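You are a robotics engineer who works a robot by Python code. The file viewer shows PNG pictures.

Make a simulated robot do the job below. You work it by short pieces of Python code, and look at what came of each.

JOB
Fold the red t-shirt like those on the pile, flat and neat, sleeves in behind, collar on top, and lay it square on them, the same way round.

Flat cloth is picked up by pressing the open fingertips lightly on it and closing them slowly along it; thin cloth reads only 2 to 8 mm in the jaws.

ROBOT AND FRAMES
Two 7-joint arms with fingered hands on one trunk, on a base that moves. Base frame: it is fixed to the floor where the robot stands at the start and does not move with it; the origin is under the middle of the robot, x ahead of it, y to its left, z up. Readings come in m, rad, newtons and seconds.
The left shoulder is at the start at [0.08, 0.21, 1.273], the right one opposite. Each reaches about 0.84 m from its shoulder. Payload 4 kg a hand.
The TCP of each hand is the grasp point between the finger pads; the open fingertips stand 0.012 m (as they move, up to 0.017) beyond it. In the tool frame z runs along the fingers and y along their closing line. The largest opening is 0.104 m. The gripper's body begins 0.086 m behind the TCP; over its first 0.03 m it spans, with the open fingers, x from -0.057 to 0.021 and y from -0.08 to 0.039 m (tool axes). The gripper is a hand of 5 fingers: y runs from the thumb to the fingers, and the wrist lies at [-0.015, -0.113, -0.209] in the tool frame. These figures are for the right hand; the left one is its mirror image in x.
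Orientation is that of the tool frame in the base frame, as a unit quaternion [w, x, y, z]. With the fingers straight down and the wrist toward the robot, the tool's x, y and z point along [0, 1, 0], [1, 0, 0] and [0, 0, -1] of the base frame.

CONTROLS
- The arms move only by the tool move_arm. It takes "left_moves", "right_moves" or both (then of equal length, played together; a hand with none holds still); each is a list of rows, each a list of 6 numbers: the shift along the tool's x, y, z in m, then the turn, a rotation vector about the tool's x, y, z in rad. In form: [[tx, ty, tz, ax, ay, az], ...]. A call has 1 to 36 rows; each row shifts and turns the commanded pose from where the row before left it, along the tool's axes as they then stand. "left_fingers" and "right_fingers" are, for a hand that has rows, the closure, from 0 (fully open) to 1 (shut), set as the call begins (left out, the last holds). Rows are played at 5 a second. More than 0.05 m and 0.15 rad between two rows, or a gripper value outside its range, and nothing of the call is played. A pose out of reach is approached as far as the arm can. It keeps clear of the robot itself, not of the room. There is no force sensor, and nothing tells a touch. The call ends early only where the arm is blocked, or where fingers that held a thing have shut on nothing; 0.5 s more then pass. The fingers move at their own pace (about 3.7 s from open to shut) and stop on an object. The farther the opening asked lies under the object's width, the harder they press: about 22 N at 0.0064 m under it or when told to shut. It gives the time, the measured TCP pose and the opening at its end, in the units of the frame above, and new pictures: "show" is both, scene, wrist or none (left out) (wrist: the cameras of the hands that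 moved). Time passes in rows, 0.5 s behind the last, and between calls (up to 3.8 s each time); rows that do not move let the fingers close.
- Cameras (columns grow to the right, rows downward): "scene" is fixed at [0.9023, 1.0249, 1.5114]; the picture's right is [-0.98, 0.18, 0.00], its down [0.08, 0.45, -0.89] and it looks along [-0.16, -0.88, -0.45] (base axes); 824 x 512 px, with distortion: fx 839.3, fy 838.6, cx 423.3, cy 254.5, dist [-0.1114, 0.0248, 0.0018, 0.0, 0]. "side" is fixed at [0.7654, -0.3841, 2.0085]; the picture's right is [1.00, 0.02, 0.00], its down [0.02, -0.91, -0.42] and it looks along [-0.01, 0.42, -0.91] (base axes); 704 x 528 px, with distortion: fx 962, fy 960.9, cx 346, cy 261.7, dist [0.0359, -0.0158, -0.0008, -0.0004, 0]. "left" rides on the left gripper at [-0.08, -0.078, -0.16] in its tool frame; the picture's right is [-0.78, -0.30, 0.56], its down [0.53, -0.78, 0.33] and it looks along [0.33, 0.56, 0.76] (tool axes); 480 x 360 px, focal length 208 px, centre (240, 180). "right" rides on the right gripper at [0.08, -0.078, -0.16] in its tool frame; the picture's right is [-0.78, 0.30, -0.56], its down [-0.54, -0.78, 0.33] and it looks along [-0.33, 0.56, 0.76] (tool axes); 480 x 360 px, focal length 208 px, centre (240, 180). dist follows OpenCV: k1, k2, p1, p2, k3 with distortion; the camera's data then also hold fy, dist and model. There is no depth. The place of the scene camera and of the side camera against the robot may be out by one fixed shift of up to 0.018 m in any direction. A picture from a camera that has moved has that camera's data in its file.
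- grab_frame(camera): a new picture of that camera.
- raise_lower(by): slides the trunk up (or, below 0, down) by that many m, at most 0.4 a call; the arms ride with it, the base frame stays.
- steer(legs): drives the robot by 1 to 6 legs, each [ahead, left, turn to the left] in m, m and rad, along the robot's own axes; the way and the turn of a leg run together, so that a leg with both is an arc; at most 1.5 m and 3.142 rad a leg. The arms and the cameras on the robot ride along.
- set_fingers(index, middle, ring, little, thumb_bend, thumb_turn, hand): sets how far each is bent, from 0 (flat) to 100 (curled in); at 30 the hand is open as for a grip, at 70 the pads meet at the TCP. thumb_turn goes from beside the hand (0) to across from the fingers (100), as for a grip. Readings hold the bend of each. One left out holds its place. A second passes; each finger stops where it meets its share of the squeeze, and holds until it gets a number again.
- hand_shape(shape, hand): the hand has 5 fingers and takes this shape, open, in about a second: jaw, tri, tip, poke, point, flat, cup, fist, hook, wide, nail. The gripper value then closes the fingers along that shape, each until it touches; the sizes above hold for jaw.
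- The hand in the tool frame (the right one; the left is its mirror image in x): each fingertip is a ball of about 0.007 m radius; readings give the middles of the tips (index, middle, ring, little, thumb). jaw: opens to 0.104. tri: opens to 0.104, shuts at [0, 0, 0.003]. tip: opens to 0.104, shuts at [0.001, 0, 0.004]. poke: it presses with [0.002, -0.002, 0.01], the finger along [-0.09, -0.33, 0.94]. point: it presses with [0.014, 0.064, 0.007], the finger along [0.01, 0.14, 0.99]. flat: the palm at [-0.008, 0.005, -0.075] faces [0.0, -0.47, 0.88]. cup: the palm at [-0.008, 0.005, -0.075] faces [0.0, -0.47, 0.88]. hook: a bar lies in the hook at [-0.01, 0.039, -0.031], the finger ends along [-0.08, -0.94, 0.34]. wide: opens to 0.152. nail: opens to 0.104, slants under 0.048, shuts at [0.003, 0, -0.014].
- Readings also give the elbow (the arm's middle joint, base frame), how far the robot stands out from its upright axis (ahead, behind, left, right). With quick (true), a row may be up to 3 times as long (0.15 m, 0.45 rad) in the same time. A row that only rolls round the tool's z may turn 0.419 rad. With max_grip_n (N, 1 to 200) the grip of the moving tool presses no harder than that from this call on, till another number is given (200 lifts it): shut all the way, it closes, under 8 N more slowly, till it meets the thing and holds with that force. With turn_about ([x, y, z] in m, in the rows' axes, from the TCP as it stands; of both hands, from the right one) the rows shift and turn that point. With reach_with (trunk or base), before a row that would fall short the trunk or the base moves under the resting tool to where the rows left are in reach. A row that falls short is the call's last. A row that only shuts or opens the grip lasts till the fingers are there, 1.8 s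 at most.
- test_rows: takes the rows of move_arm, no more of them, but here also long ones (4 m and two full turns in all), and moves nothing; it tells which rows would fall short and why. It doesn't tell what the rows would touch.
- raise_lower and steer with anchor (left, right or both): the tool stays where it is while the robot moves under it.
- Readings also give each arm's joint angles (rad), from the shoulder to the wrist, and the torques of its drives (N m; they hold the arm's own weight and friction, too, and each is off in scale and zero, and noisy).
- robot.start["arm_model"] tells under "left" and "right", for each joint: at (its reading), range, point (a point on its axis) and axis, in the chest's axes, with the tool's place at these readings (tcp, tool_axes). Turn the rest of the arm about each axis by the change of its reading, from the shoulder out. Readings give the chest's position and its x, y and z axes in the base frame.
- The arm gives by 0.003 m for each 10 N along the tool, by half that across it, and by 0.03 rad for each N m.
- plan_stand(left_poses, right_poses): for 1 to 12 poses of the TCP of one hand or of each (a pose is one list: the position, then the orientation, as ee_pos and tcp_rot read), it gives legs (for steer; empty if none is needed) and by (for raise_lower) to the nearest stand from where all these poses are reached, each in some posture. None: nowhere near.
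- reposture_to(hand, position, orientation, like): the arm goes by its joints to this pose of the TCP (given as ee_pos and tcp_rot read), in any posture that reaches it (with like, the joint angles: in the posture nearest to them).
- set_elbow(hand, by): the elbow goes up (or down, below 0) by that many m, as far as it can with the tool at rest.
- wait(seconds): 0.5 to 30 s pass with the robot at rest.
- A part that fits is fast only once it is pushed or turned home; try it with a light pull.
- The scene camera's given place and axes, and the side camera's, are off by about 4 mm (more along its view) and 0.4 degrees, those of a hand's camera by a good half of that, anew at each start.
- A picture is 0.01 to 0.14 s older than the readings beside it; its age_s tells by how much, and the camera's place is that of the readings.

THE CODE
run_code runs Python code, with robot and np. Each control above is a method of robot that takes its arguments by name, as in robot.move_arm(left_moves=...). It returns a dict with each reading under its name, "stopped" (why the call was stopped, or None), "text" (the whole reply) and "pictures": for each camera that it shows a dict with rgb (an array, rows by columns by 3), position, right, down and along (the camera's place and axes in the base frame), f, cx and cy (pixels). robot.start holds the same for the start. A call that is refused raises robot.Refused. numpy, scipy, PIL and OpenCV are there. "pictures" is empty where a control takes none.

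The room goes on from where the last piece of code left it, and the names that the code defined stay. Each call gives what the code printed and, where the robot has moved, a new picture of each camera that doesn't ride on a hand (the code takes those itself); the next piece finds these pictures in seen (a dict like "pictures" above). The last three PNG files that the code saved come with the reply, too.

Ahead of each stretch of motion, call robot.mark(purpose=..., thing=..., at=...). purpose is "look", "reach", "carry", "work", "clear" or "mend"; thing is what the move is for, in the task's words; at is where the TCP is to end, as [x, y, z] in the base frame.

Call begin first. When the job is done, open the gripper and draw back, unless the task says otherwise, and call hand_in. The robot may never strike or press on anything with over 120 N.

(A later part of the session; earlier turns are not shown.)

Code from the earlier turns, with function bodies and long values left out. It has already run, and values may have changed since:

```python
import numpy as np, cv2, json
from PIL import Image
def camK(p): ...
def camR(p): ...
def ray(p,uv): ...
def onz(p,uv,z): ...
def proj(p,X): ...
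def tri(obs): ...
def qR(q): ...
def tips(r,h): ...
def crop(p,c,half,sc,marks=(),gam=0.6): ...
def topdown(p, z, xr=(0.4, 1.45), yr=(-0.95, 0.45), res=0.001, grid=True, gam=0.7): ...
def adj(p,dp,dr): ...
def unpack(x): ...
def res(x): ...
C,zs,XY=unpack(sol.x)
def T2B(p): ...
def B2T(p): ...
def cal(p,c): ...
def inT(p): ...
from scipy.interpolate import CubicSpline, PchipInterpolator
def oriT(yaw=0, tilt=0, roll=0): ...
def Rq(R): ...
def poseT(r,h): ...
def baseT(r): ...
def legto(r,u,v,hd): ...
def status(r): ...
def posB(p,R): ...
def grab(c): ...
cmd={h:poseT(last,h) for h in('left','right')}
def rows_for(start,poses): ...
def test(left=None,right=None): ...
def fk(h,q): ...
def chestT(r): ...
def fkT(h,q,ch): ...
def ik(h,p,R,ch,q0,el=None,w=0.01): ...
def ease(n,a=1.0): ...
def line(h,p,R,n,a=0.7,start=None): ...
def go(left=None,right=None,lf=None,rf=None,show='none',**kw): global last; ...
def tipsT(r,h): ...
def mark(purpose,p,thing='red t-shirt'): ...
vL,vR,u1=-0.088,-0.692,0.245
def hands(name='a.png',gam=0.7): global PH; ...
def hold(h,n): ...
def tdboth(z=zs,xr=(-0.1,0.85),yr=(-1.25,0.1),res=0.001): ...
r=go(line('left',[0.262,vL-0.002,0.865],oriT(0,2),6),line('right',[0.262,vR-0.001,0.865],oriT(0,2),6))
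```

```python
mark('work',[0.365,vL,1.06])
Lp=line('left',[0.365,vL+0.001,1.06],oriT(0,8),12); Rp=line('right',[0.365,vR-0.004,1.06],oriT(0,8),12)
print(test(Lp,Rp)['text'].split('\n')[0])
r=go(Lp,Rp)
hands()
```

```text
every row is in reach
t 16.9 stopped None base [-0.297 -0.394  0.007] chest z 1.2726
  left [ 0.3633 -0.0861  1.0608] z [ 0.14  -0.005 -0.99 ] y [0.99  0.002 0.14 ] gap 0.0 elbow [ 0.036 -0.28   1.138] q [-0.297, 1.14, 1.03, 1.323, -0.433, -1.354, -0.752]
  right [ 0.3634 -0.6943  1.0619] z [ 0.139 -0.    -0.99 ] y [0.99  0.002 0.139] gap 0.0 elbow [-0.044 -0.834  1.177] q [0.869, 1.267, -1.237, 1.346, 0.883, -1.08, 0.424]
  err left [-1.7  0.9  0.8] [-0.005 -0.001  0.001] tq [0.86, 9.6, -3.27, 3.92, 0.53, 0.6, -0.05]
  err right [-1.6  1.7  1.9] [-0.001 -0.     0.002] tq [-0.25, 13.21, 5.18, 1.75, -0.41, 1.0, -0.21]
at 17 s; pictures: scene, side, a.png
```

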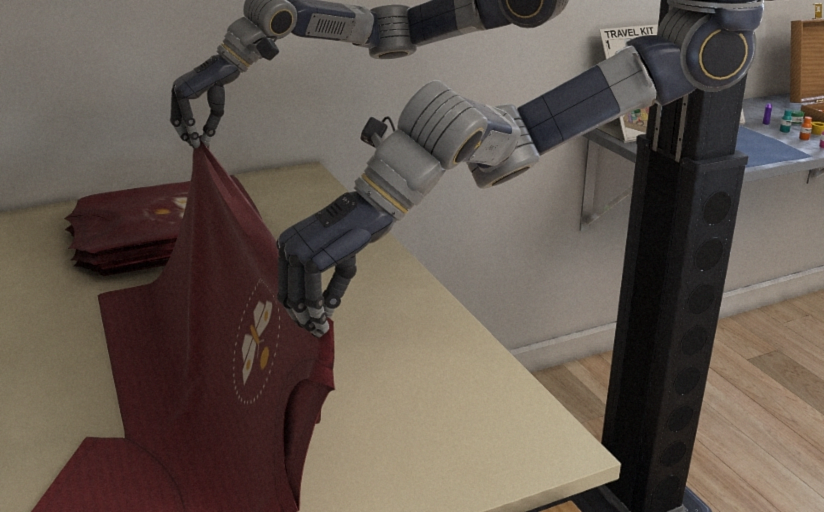

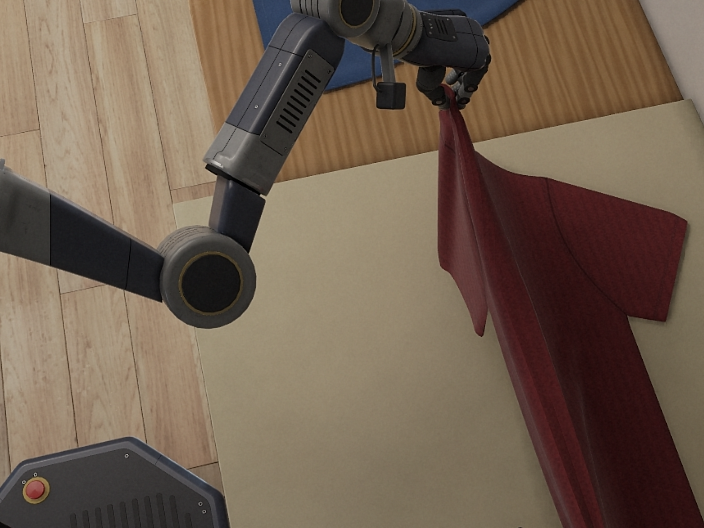

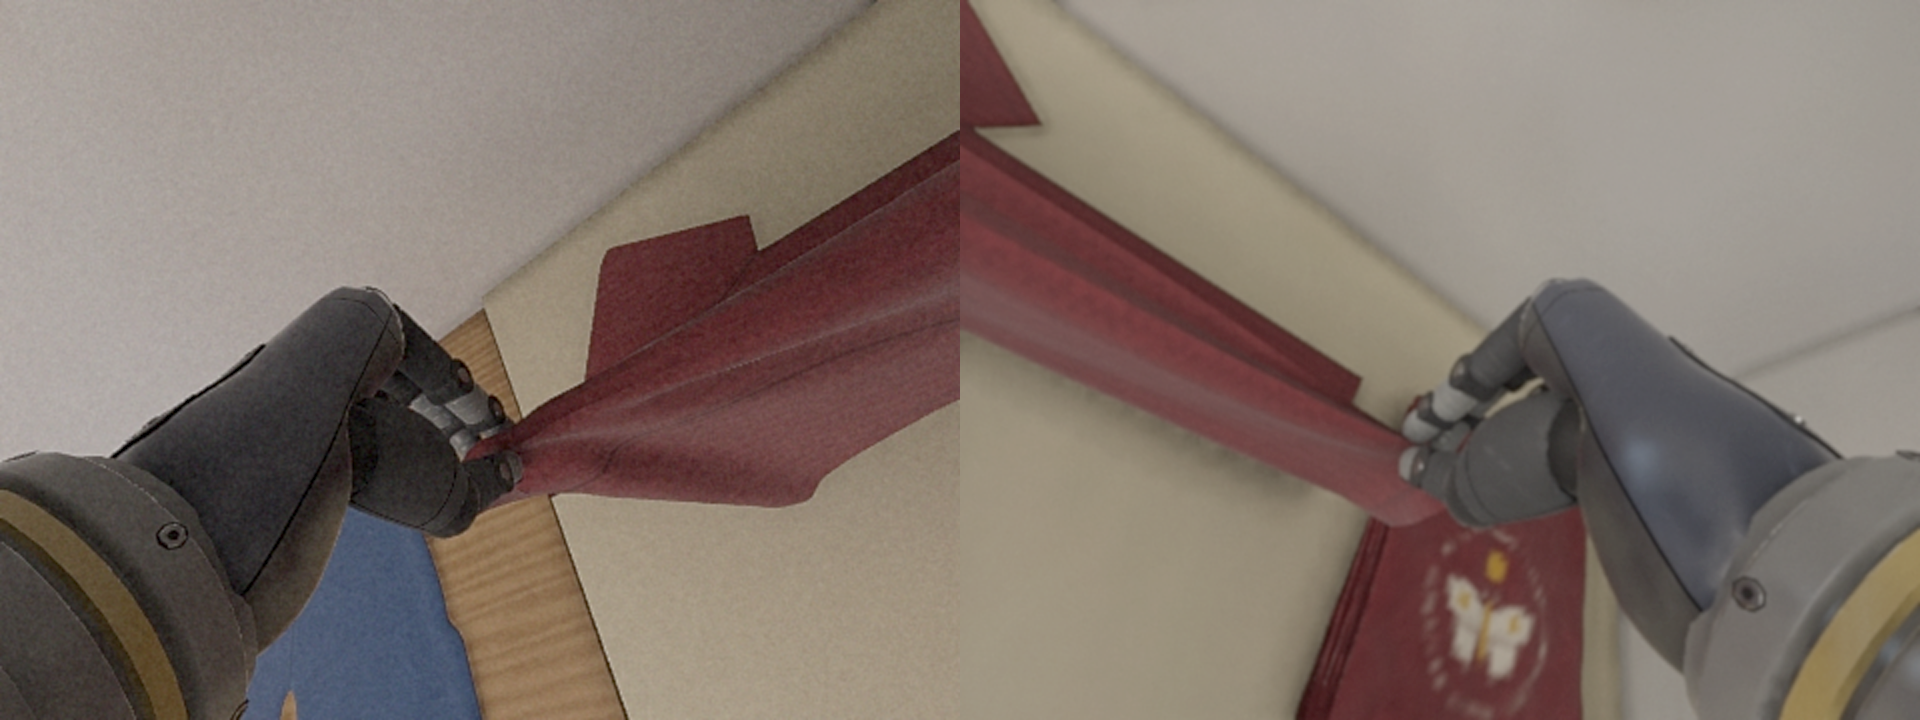

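```python
print(tri([(PH['side'],(440,267)),(PH['left'],(400,251))]))
print(tri([(PH['side'],(482,337)),(PH['left'],(408,243))]))
def epi(c1,uv,c2,zz=np.arange(0.80,1.06,0.02)):
    X=np.array([onz(PH[c1],uv,z)[0] for z in zz]); return X,proj(PH[c2],X)
for uv in[(440,267),(482,337)]:
    X,e=epi('side',uv,'left'); print(np.c_[X,e].round(3)[:7])
Image.fromarray(np.hstack([crop(PH['side'],(500,250),180,2.5),crop(PH['scene'],(230,330),180,2.5)])).save('a.png')
print(onz(PH['scene'],[(98,295),(124,437)],zs))
```

```text
(array([ 0.33804596, -0.1915998 ,  0.82044336]), [array([ 0.5, -0.1]), array([0.3, 0.4])])
(array([ 0.40203409, -0.23060217,  0.6030588 ]), [array([-7.7,  1.8]), array([-3.6, -5.1])])
[[ 3.42000e-01 -1.83000e-01  8.00000e-01  3.93836e+02  2.54283e+02]
 [ 3.37000e-01 -1.91000e-01  8.20000e-01  4.00500e+02  2.51923e+02]
 [ 3.33000e-01 -2.00000e-01  8.40000e-01  4.08058e+02  2.49245e+02]
 [ 3.29000e-01 -2.08000e-01  8.60000e-01  4.16703e+02  2.46183e+02]
 [ 3.25000e-01 -2.17000e-01  8.80000e-01  4.26687e+02  2.42647e+02]
 [ 3.21000e-01 -2.25000e-01  9.00000e-01  4.38346e+02  2.38516e+02]
 [ 3.16000e-01 -2.33000e-01  9.20000e-01  4.52143e+02  2.33629e+02]]
[[ 3.68000e-01 -2.95000e-01  8.00000e-01  4.59457e+02  2.04921e+02]
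 [ 3.64000e-01 -3.01000e-01  8.20000e-01  4.69733e+02  2.00021e+02]
 [ 3.59000e-01 -3.08000e-01  8.40000e-01  4.81460e+02  1.94430e+02]
 [ 3.54000e-01 -3.14000e-01  8.60000e-01  4.94968e+02  1.87989e+02]
 [ 3.50000e-01 -3.21000e-01  8.80000e-01  5.10696e+02  1.80490e+02]
 [ 3.45000e-01 -3.27000e-01  9.00000e-01  5.29240e+02  1.71648e+02]
 [ 3.40000e-01 -3.34000e-01  9.20000e-01  5.51432e+02  1.61067e+02]]
[[ 0.56265008 -0.72379254  0.80154973]
 [ 0.56818263 -0.30904012  0.80154973]]
at 17 s; pictures: a.png
```

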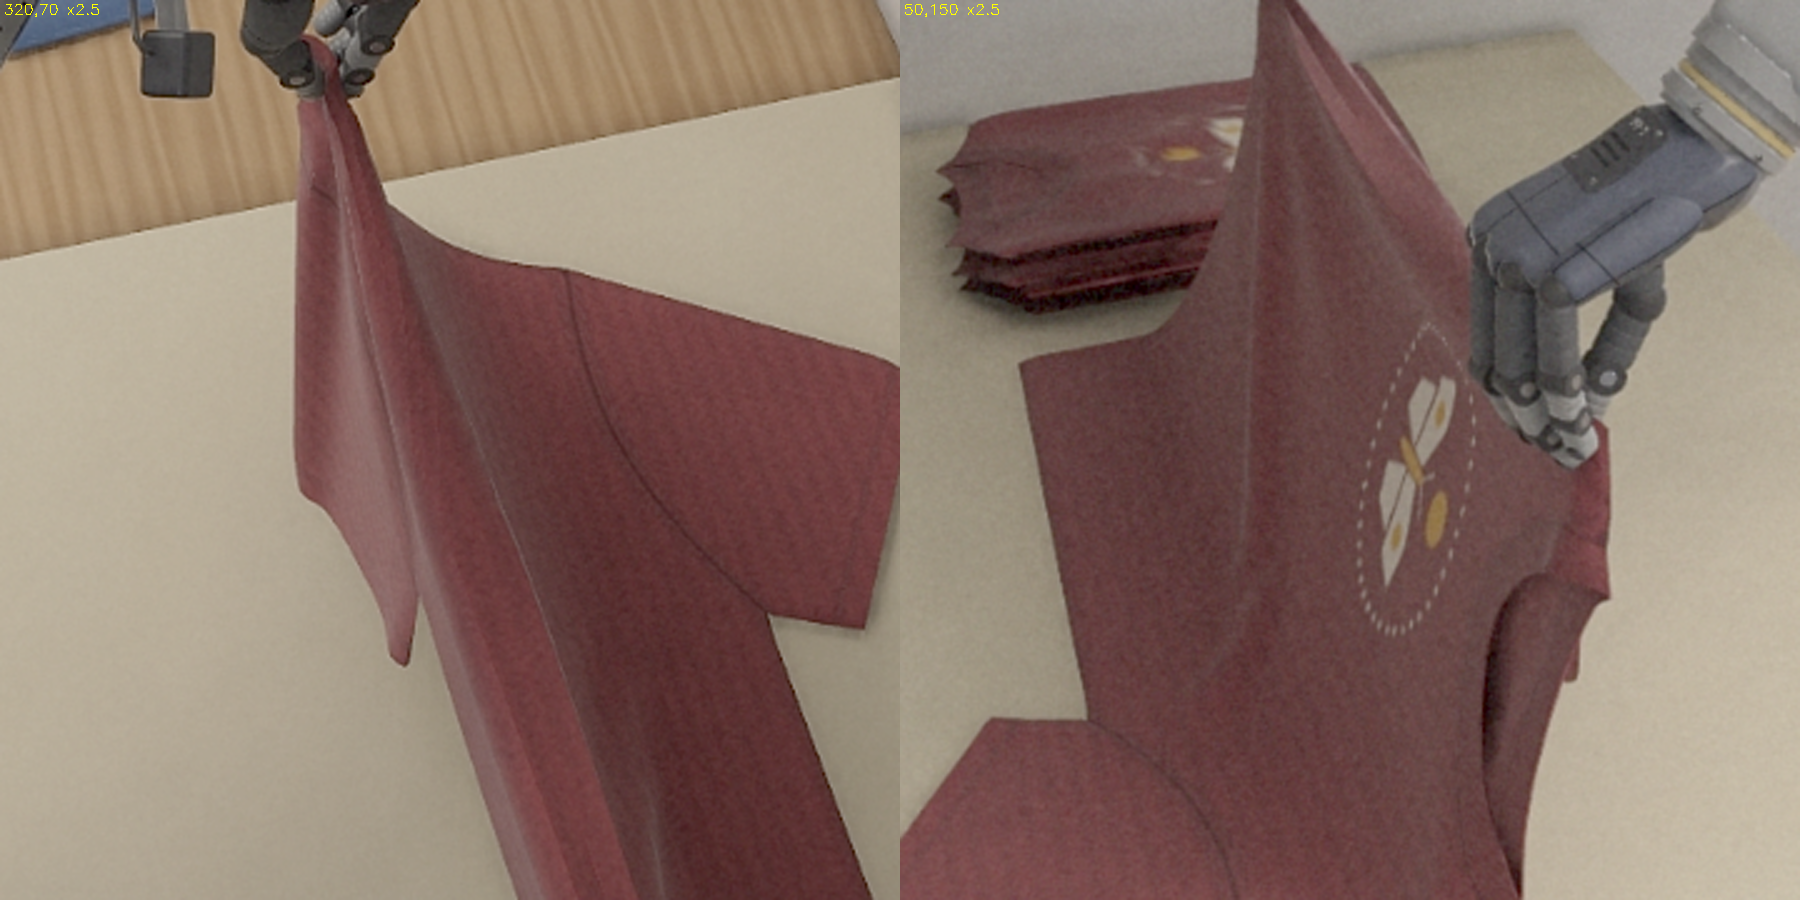

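```python
def spline(keys,n,a=0.6):
    # keys: rows of (u,v,z,yaw,tilt[,roll]); even speed along the way, eased at both ends
    K=np.array(keys,float); d=np.r_[0,np.cumsum(np.linalg.norm(np.diff(K[:,:3],axis=0),axis=1))]
    f=PchipInterpolator(d/d[-1],K); return f(np.minimum(ease(n,a),1))
def toposes(K,dv=0): return [(np.array([k[0],k[1]+dv,k[2]]),oriT(*k[3:])) for k in K]
K=spline([(0.365,0,1.06,0,8),(0.352,0,1.04,0,9),(0.295,0,1.005,0,11),(0.21,0,0.93,0,14),(0.14,0,0.866,0,17),(0.09,0,0.834,0,19),(0.055,0,0.824,0,20)],24,0.5)
Lp=toposes(K,vL+0.001);Rp=toposes(K,vR-0.004)
t=test(Lp,Rp)['text'].split('\n')[0]; print(t)
if t.startswith('every'):
    mark('work',Lp[-1][0]); r=go(Lp,Rp); hands()
    Image.fromarray(topdown(PH['scene'],zs+0.003,(-0.1,0.85),(-1.25,0.1))).save('td1.png')
```

```text
every row is in reach
t 24.4 stopped None base [-0.297 -0.394  0.007] chest z 1.2731
  left [ 0.0535 -0.0863  0.8244] z [ 0.339 -0.004 -0.941] y [ 0.941 -0.     0.339] gap 0.0 elbow [-0.08  -0.356  1.066] q [-0.853, 0.754, 2.56, 1.866, 0.576, -1.494, -1.925]
  right [ 0.054  -0.6953  0.8255] z [ 0.344  0.    -0.939] y [0.939 0.002 0.344] gap 0.0 elbow [-0.285 -0.459  1.021] q [1.141, -0.508, -0.14, 1.883, 0.939, -0.991, -1.421]
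  err left [-1.5  0.7  0.4] [-0.003  0.003 -0.001] tq [0.18, 2.85, -1.59, 5.11, 1.0, -0.17, 0.04]
  err right [-1.   0.7  1.5] [-0.    -0.002  0.002] tq [0.14, -0.52, -0.69, 5.47, 1.02, 0.3, -0.08]
at 24 s; pictures: scene, side, a.png, td1.png
```

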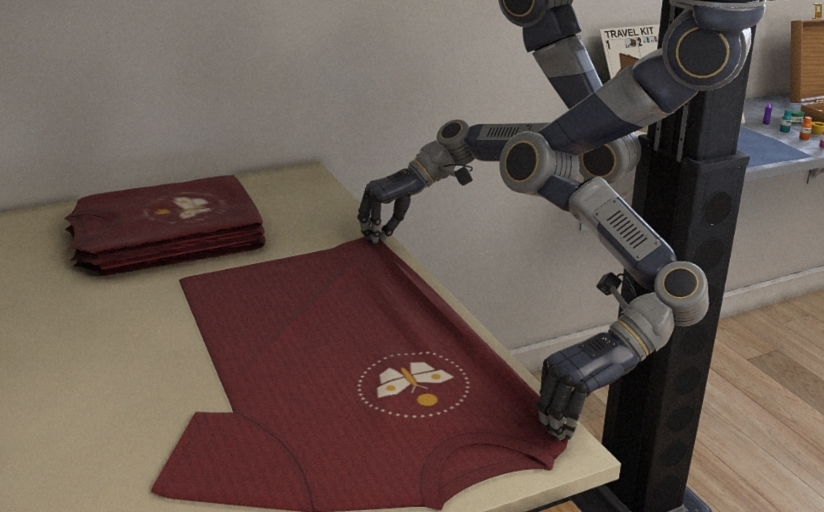

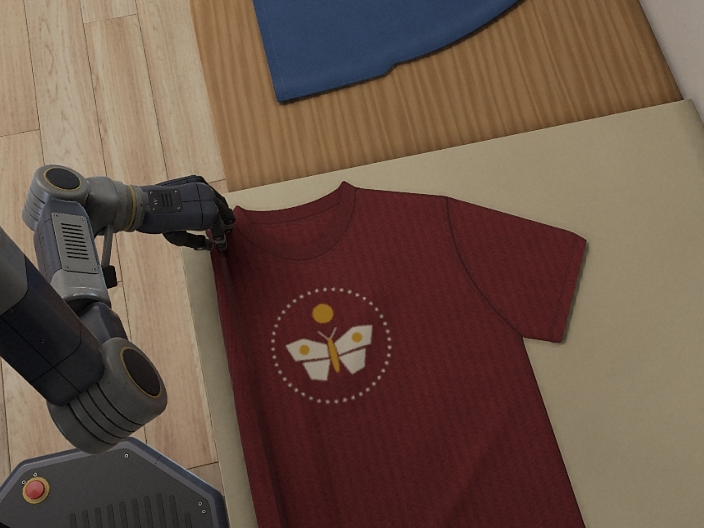

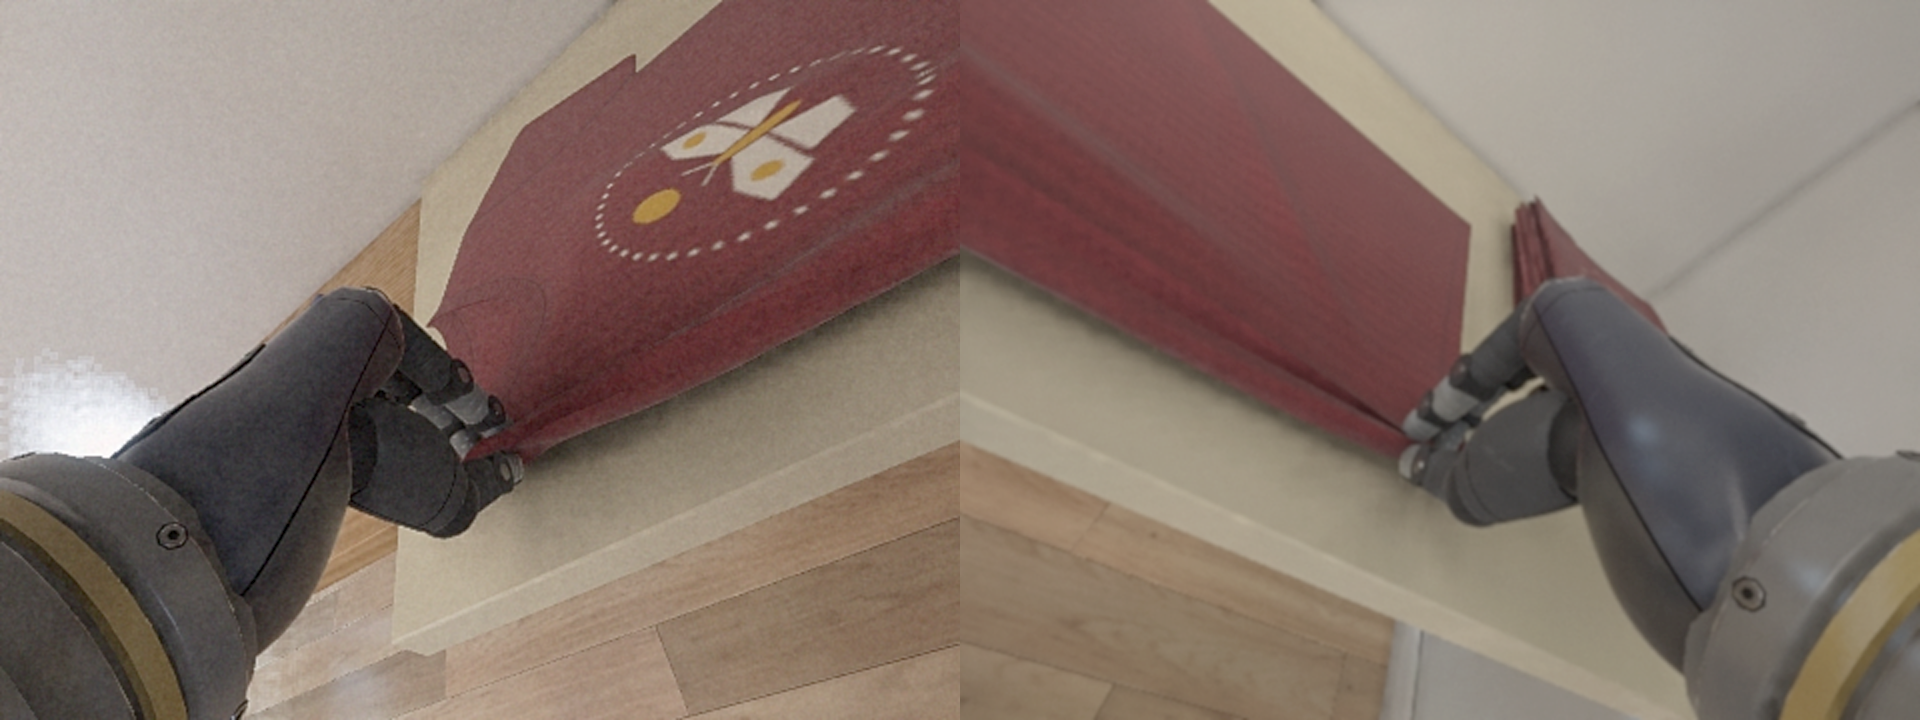

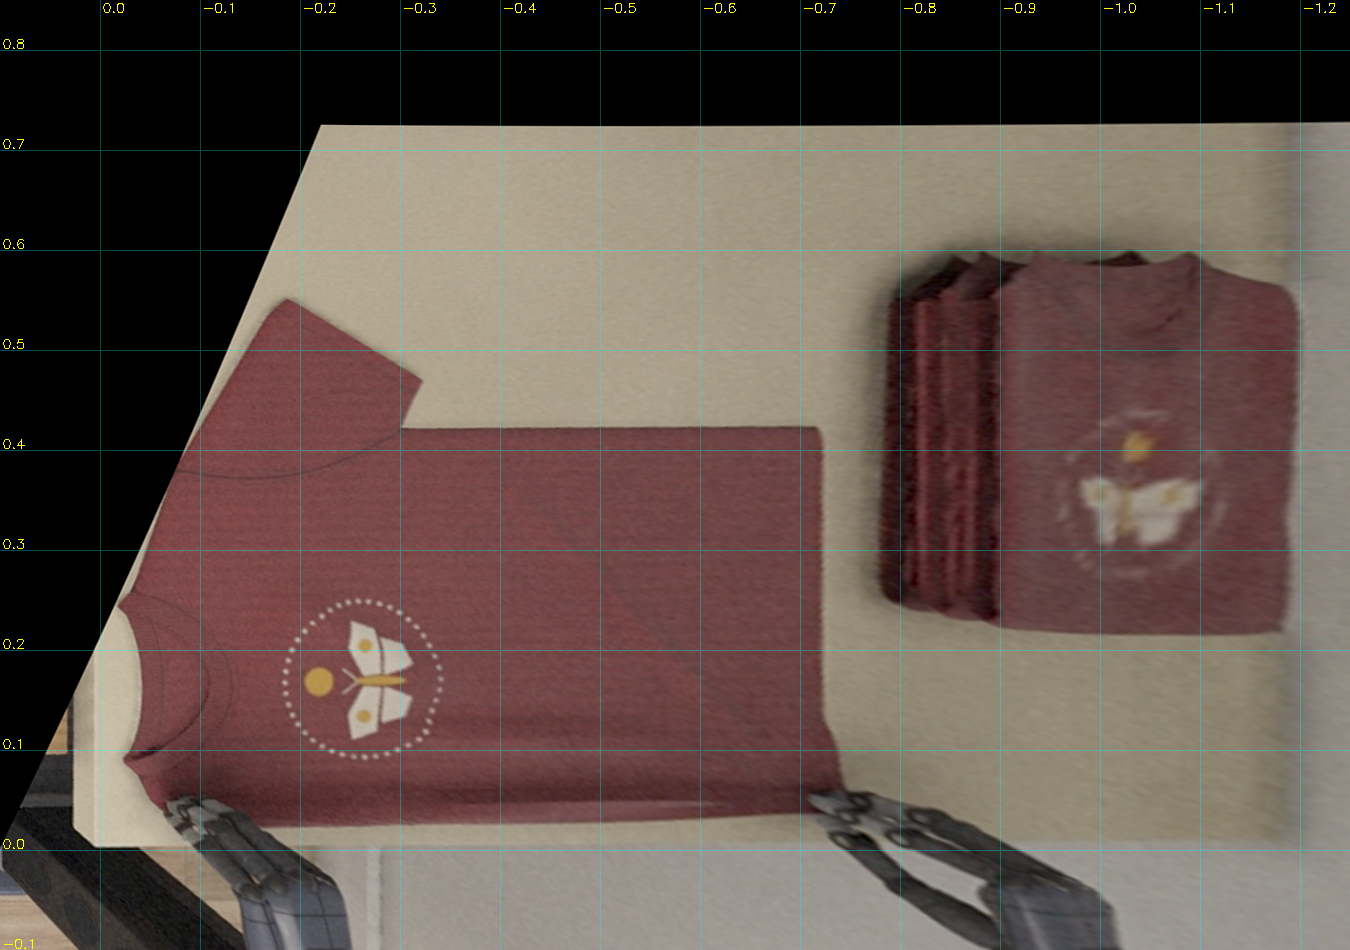

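```python
K0=[(0.055,0,0.824+0.0005*i,0,20) for i in range(1,8)]
K=np.vstack([K0,spline([(0.055,0,0.8275,0,20),(0.052,0,0.85,0,19),(0.075,0,0.885,0,15),(0.16,0,0.9,0,8),(0.27,0,0.885,0,2),(0.305,0,0.86,0,1)],14,0.6)])
Lp=toposes(K,vL+0.001);Rp=toposes(K,vR-0.004)
t=test(Lp,Rp)['text'].split('\n')[0]; print(t)
if t.startswith('every'):
    mark('clear',Lp[6][0]); r=go(Lp[:7],Rp[:7],0.48,0.48); hands()
```

```text
every row is in reach
t 26.9 stopped None base [-0.297 -0.394  0.007] chest z 1.2731
  left [ 0.0539 -0.0862  0.8279] z [ 0.339 -0.004 -0.941] y [ 0.941 -0.     0.339] gap 0.0531 elbow [-0.08  -0.356  1.067] q [-0.853, 0.757, 2.555, 1.878, 0.572, -1.497, -1.916]
  right [ 0.0542 -0.6948  0.8289] z [ 0.344  0.    -0.939] y [0.939 0.002 0.344] gap 0.0536 elbow [-0.286 -0.458  1.021] q [1.14, -0.511, -0.141, 1.895, 0.934, -0.997, -1.408]
  err left [-1.1  0.8  0.4] [-0.003  0.003 -0.001] tq [0.2, 3.45, -1.84, 4.48, 1.02, -0.28, -0.01]
  err right [-0.8  1.2  1.4] [-0.    -0.002  0.002] tq [-0.5, -0.85, -0.59, 5.86, 1.09, 0.21, -0.07]
at 27 s; pictures: scene, side, a.png
```

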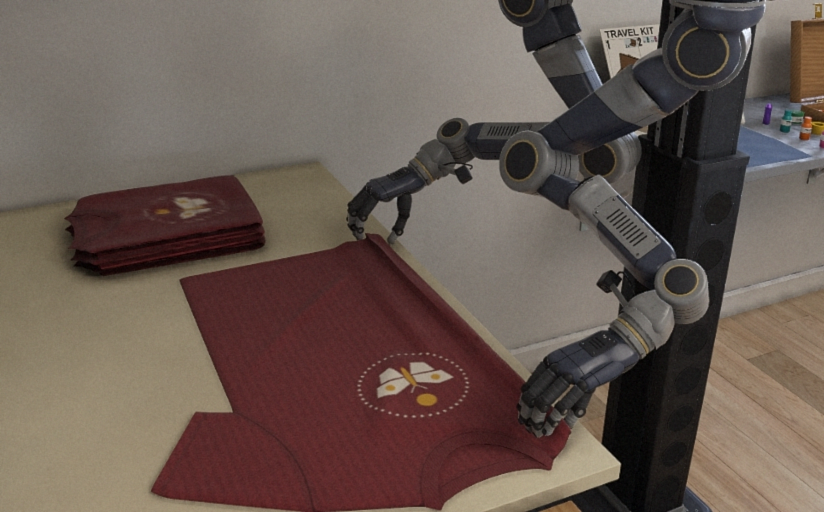

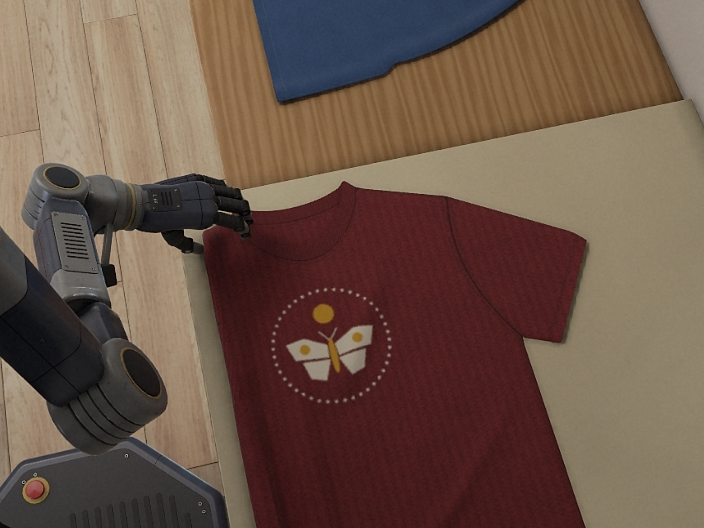

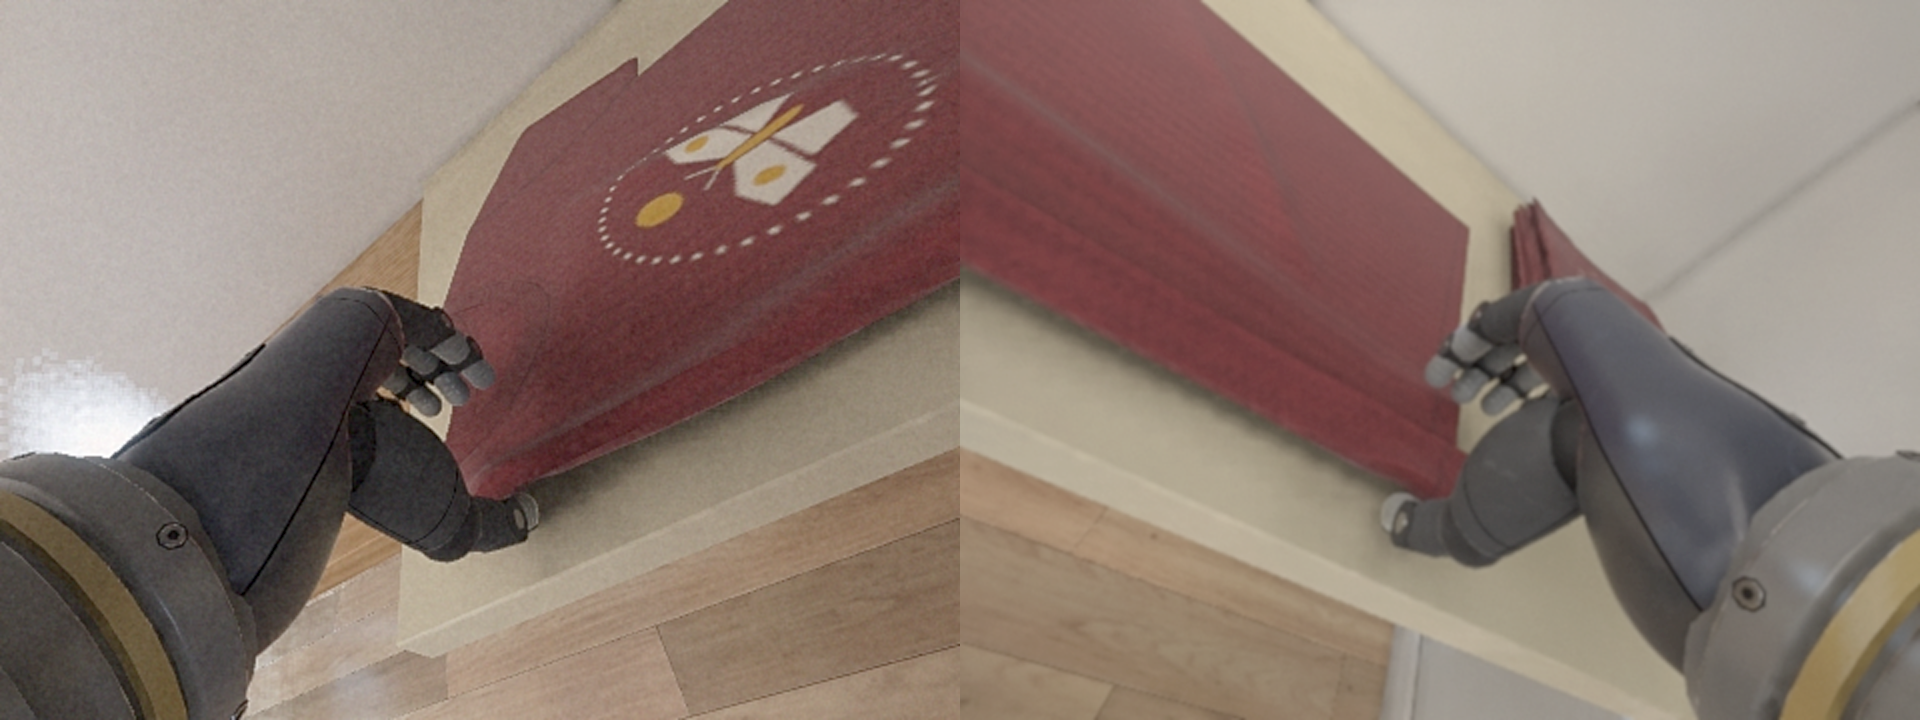

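```python
K=spline([(0.055,0,0.8275,0,20),(0.047,0,0.85,0,19),(0.07,0,0.885,0,15),(0.16,0,0.9,0,8),(0.27,0,0.88,0,2),(0.31,0,0.85,0,1)],14,0.6)
Lp=toposes(K,vL+0.003);Rp=toposes(K,vR+0.003)
t=test(Lp,Rp)['text'].split('\n')[0]; print(t)
if t.startswith('every'):
    mark('reach',Lp[-1][0]); r=go(Lp,Rp); hands()
    Image.fromarray(np.hstack([topdown(PH['side'],0.805,(-0.05,0.62),(-0.55,0.05),0.0007),topdown(PH['scene'],0.805,(-0.05,0.62),(-0.8,0.05),0.0007)])).save('td1.png')
    Image.fromarray(np.hstack([topdown(PH['left'],0.803,(-0.05,0.62),(-0.5,0.05),0.0007),topdown(PH['right'],0.803,(-0.05,0.62),(-0.85,-0.3),0.0007)])).save('td2.png')
```

```text
every row is in reach
t 30.2 stopped None base [-0.297 -0.394  0.007] chest z 1.273
  left [ 0.3089 -0.0833  0.8506] z [ 0.02  -0.002 -1.   ] y [1.    0.005 0.02 ] gap 0.0531 elbow [ 0.012 -0.304  1.117] q [-0.408, 1.021, 1.618, 1.204, -0.452, -0.969, -1.122]
  right [ 0.3092 -0.6884  0.8514] z [ 0.02  0.   -1.  ] y [ 1.   -0.    0.02] gap 0.0536 elbow [-0.108 -0.71   1.012] q [0.695, 0.565, -0.737, 1.237, 0.37, -1.002, 0.0]
  err left [-1.1  1.7  0.6] [-0.003 -0.002  0.005] tq [-0.59, 8.21, -3.31, 3.23, 0.67, 0.28, -0.04]
  err right [-0.8  0.6  1.4] [ 0.    -0.003 -0.   ] tq [0.08, 9.37, 1.81, 5.84, 0.06, 1.1, -0.12]
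at 30 s; pictures: scene, side, a.png, td2.png
```

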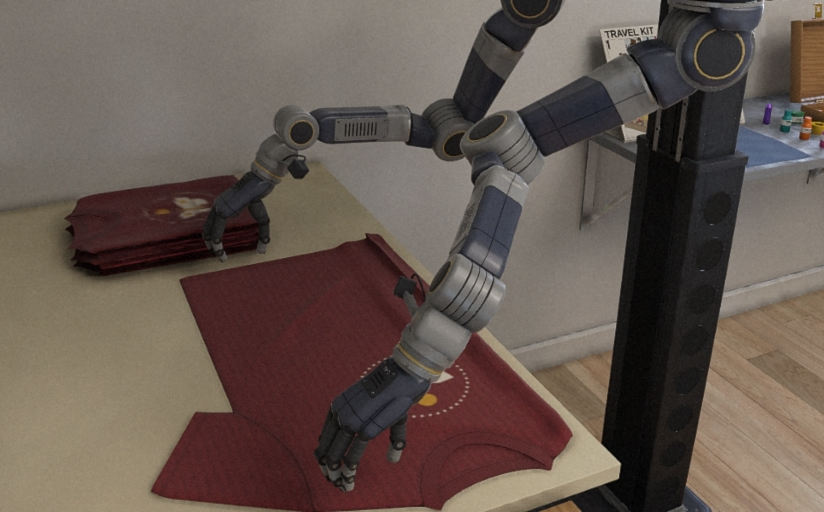

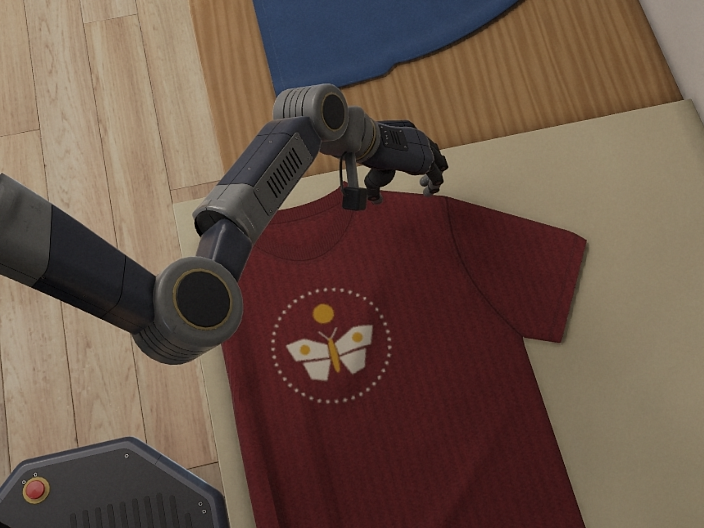

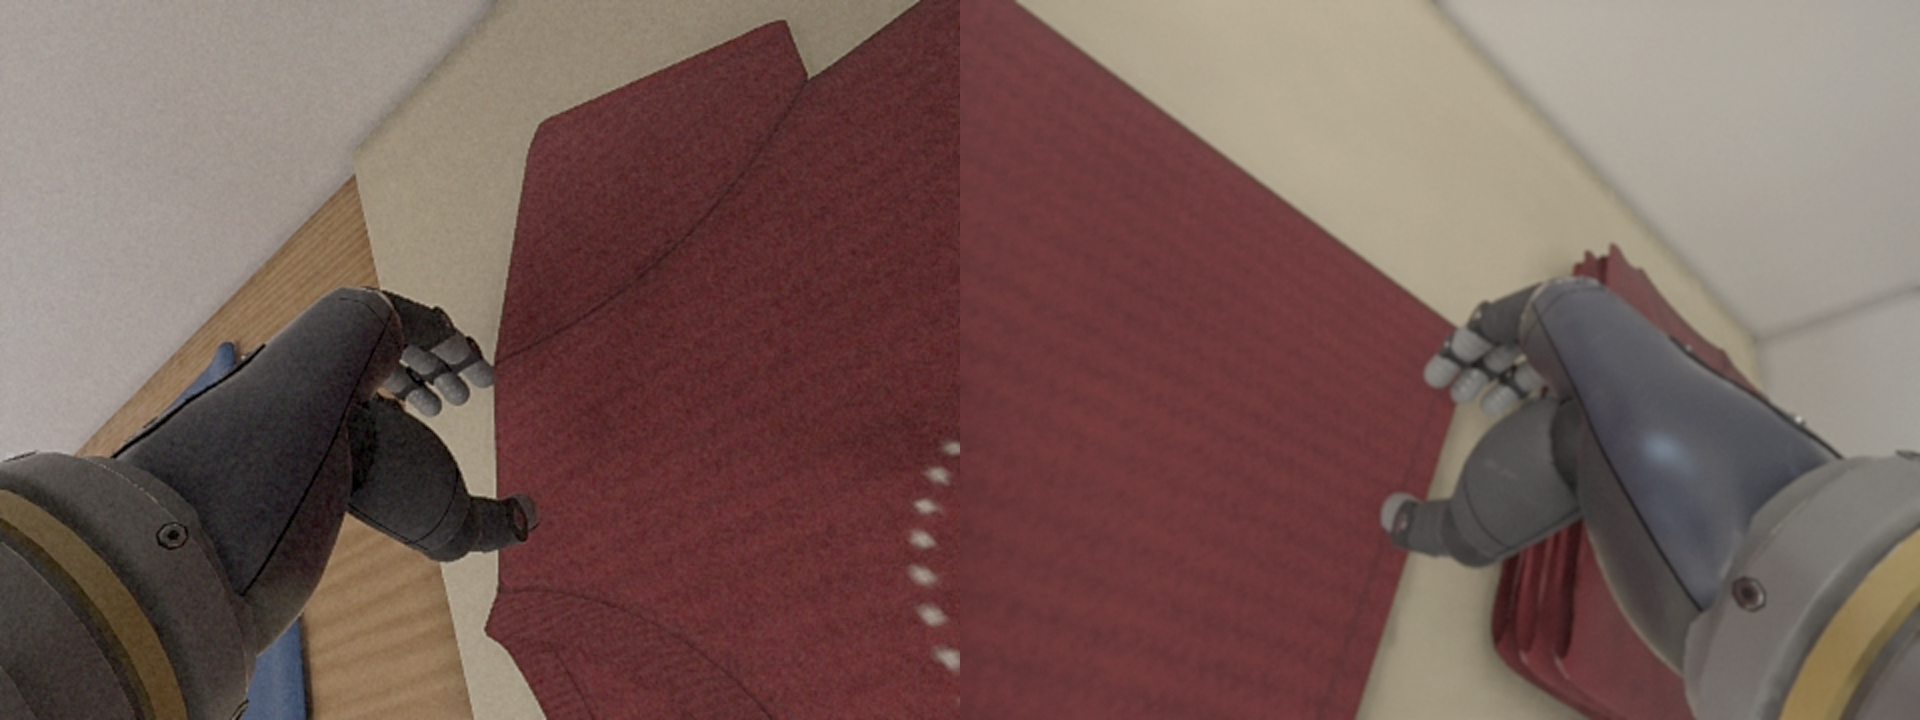

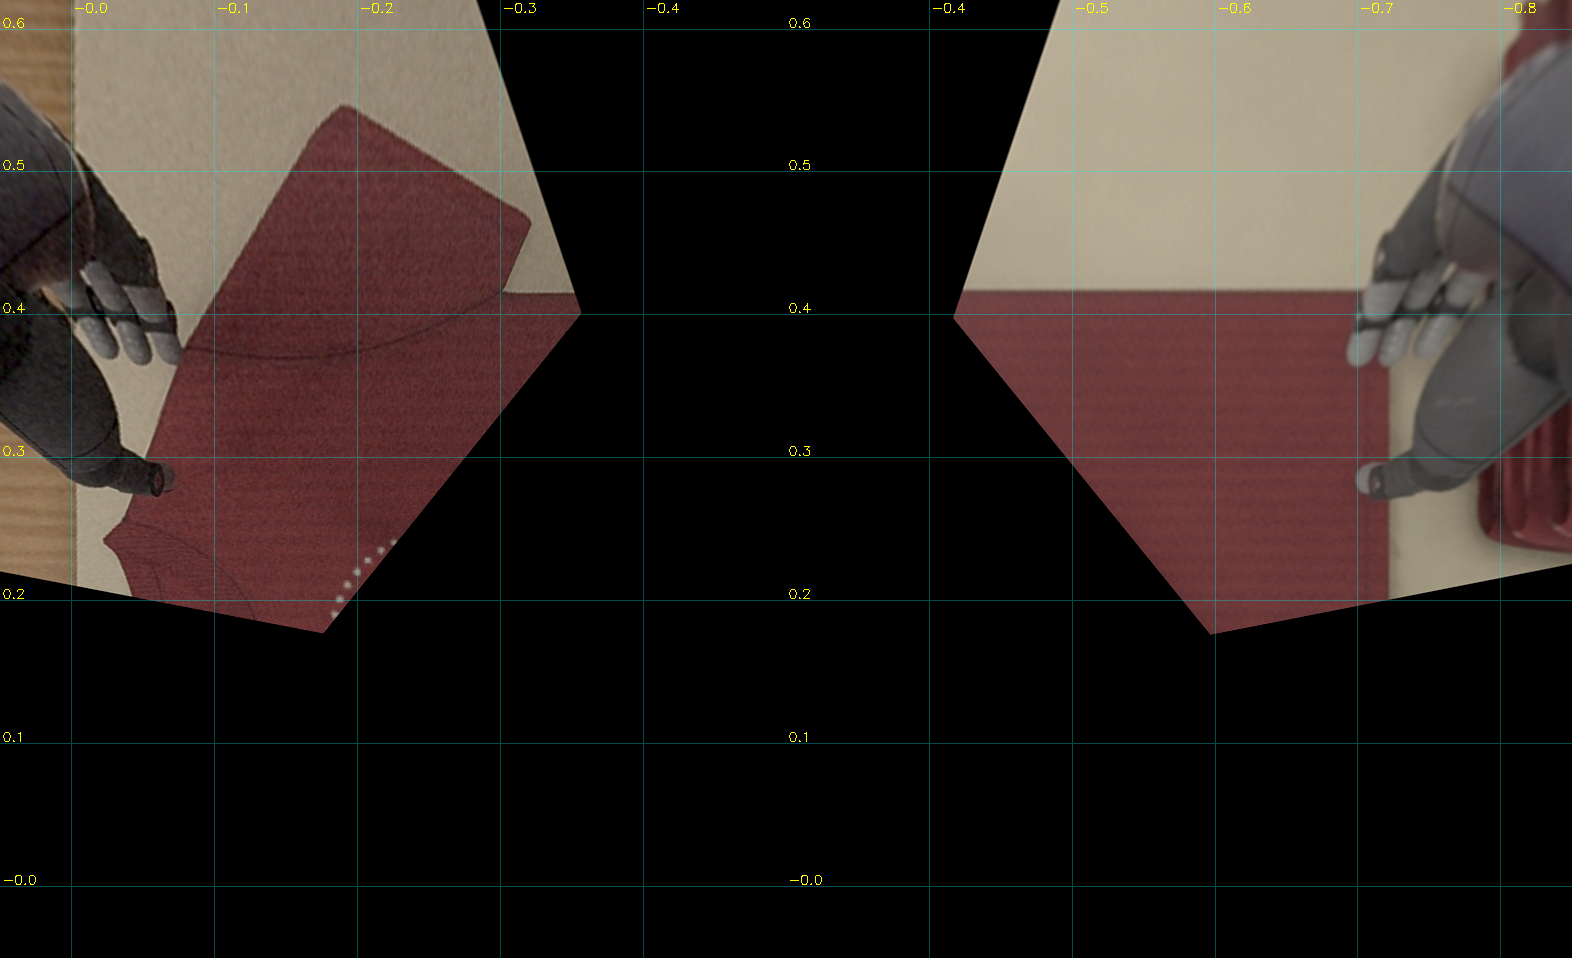

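View /workdir/runs/start0/td1.png

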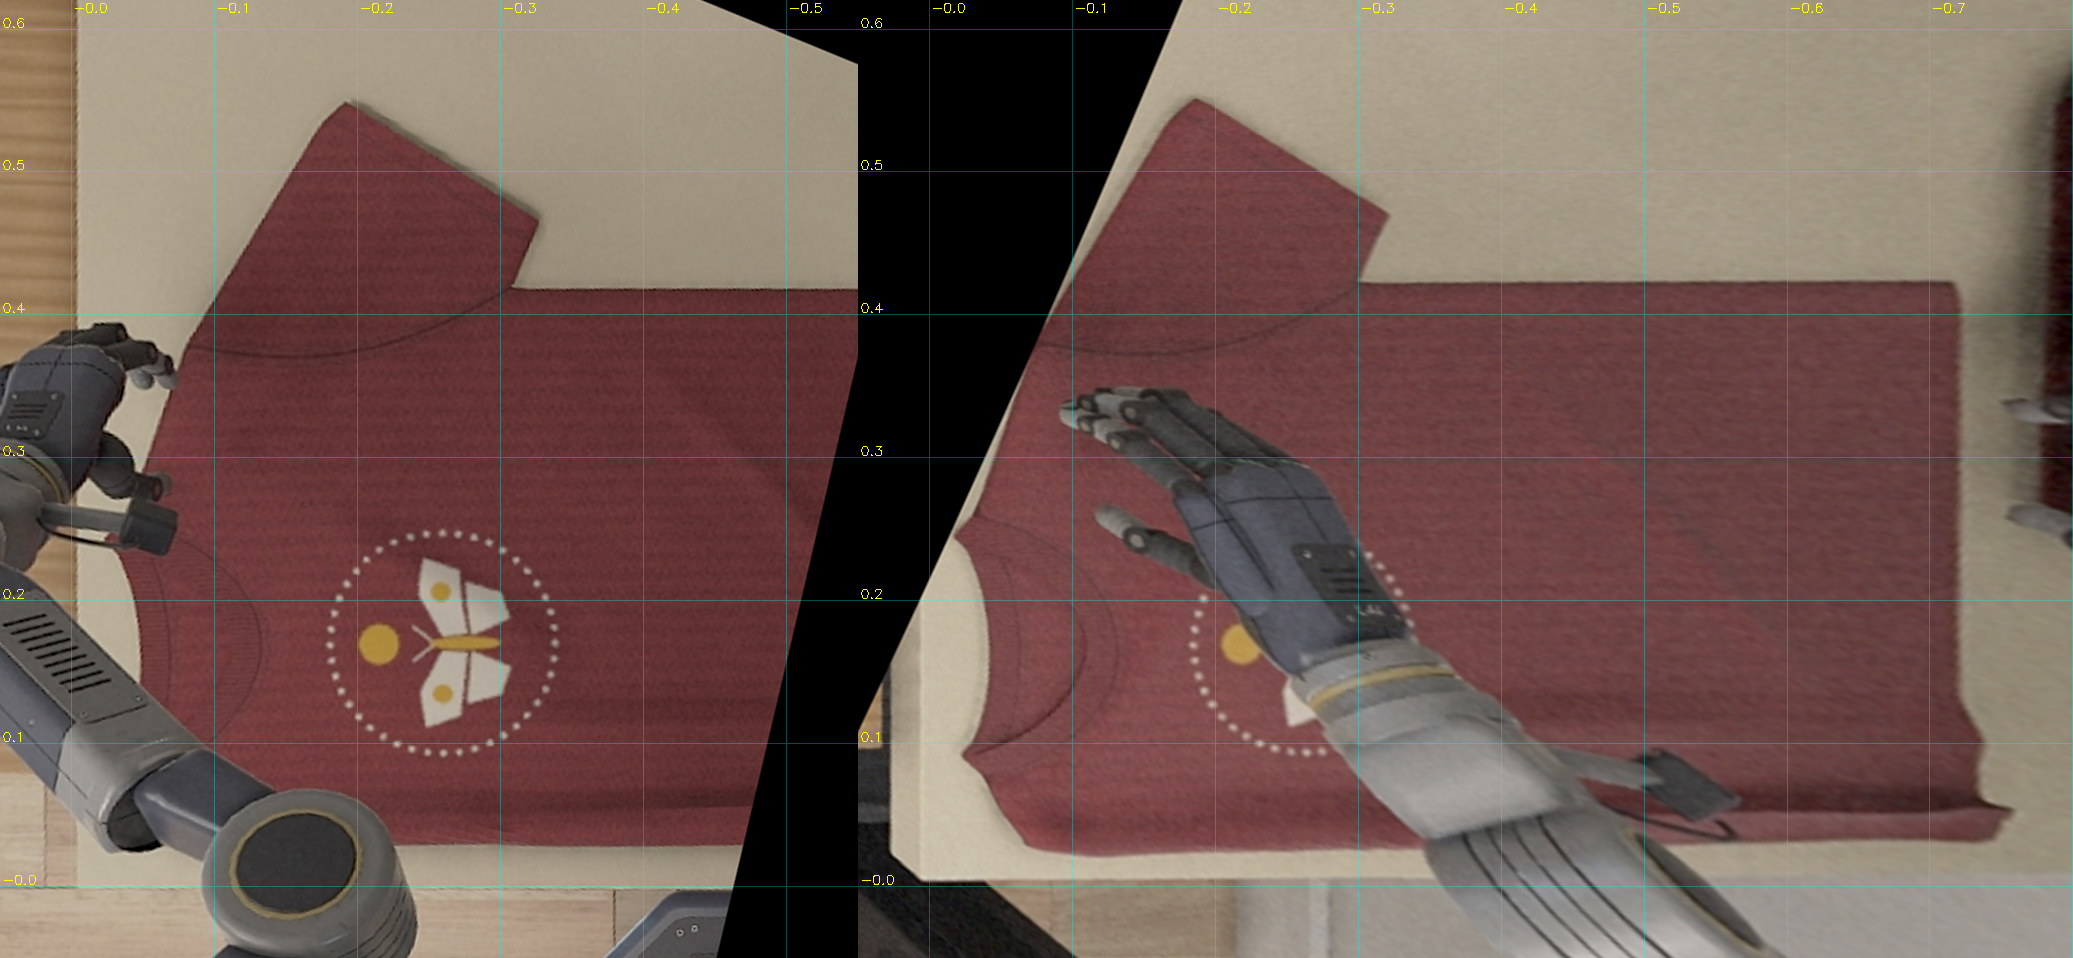

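```python
Image.fromarray(np.hstack([crop(PH['scene'],(390,275),70,6),crop(PH['scene'],(520,420),70,6)])).save('a.png')
```

```text
at 30 s; pictures: a.png
```

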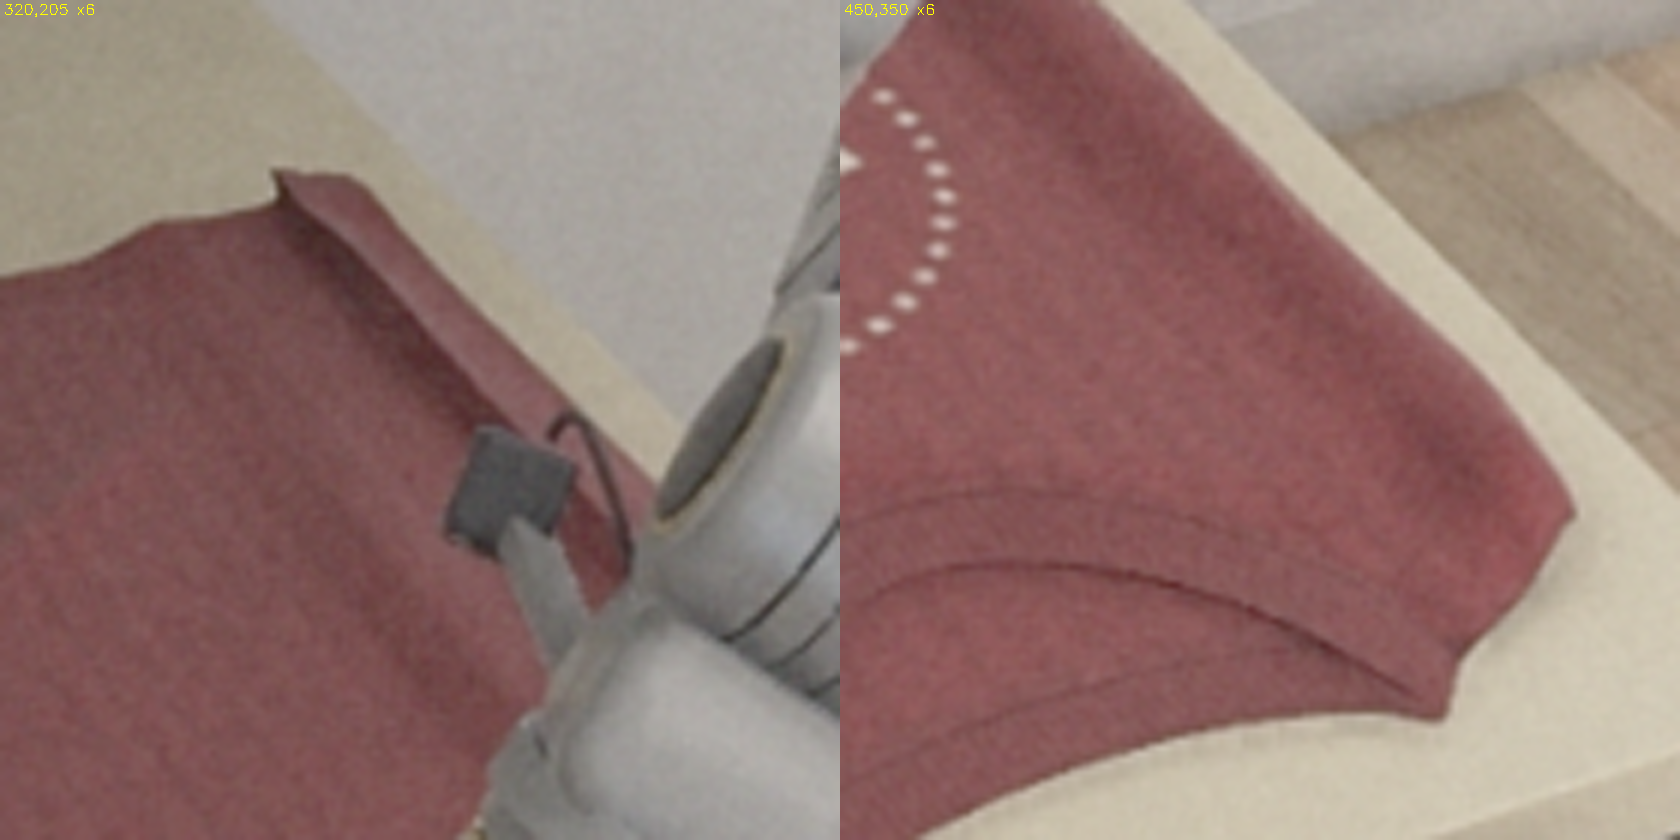

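```python
vL2,vR2,u2=-0.094,-0.688,0.313
def path2(utop,ztop,t1,t2):
    up=[(u2,0,0.809,0,1),(0.29,0,0.85,0,0),(0.17,0,0.965,0,t1/2),(utop,0,ztop,0,t1)]
    dn=[(utop,0,ztop,0,t1),(0.10,0,0.99,0,t1),(0.18,0,0.91,0,(t1+t2)/2),(0.26,0,0.838,0,t2),(0.30,0,0.824,0,t2)]
    return np.vstack([[up[0]],spline(up,16),spline(dn,18)])
for a in[(0.04,1.05,0,-15),(0.04,1.05,-10,-15),(0.04,1.05,10,-15),(0.04,1.05,-20,-20),(0.06,1.05,0,-15),(0.06,1.05,-10,-20)]:
    K=path2(*a); print(a,test(toposes(K,vL2),toposes(K,vR2))['text'].split('left fingertips')[0])
```

```text
(0.04, 1.05, 0, -15) every row is in reach

(0.04, 1.05, -10, -15) every row is in reach

(0.04, 1.05, 10, -15) right hand would fall short: row 17 (row 17: the arm would meet the robot's body; short by 0.003 m and 0.0 rad; another posture of the arm reaches the last pose; with reach_with the robot looks for a place from which the rows are in reach)

(0.04, 1.05, -20, -20) every row is in reach

(0.06, 1.05, 0, -15) every row is in reach

(0.06, 1.05, -10, -20) every row is in reach
at 30 s; pictures: scene, side
```

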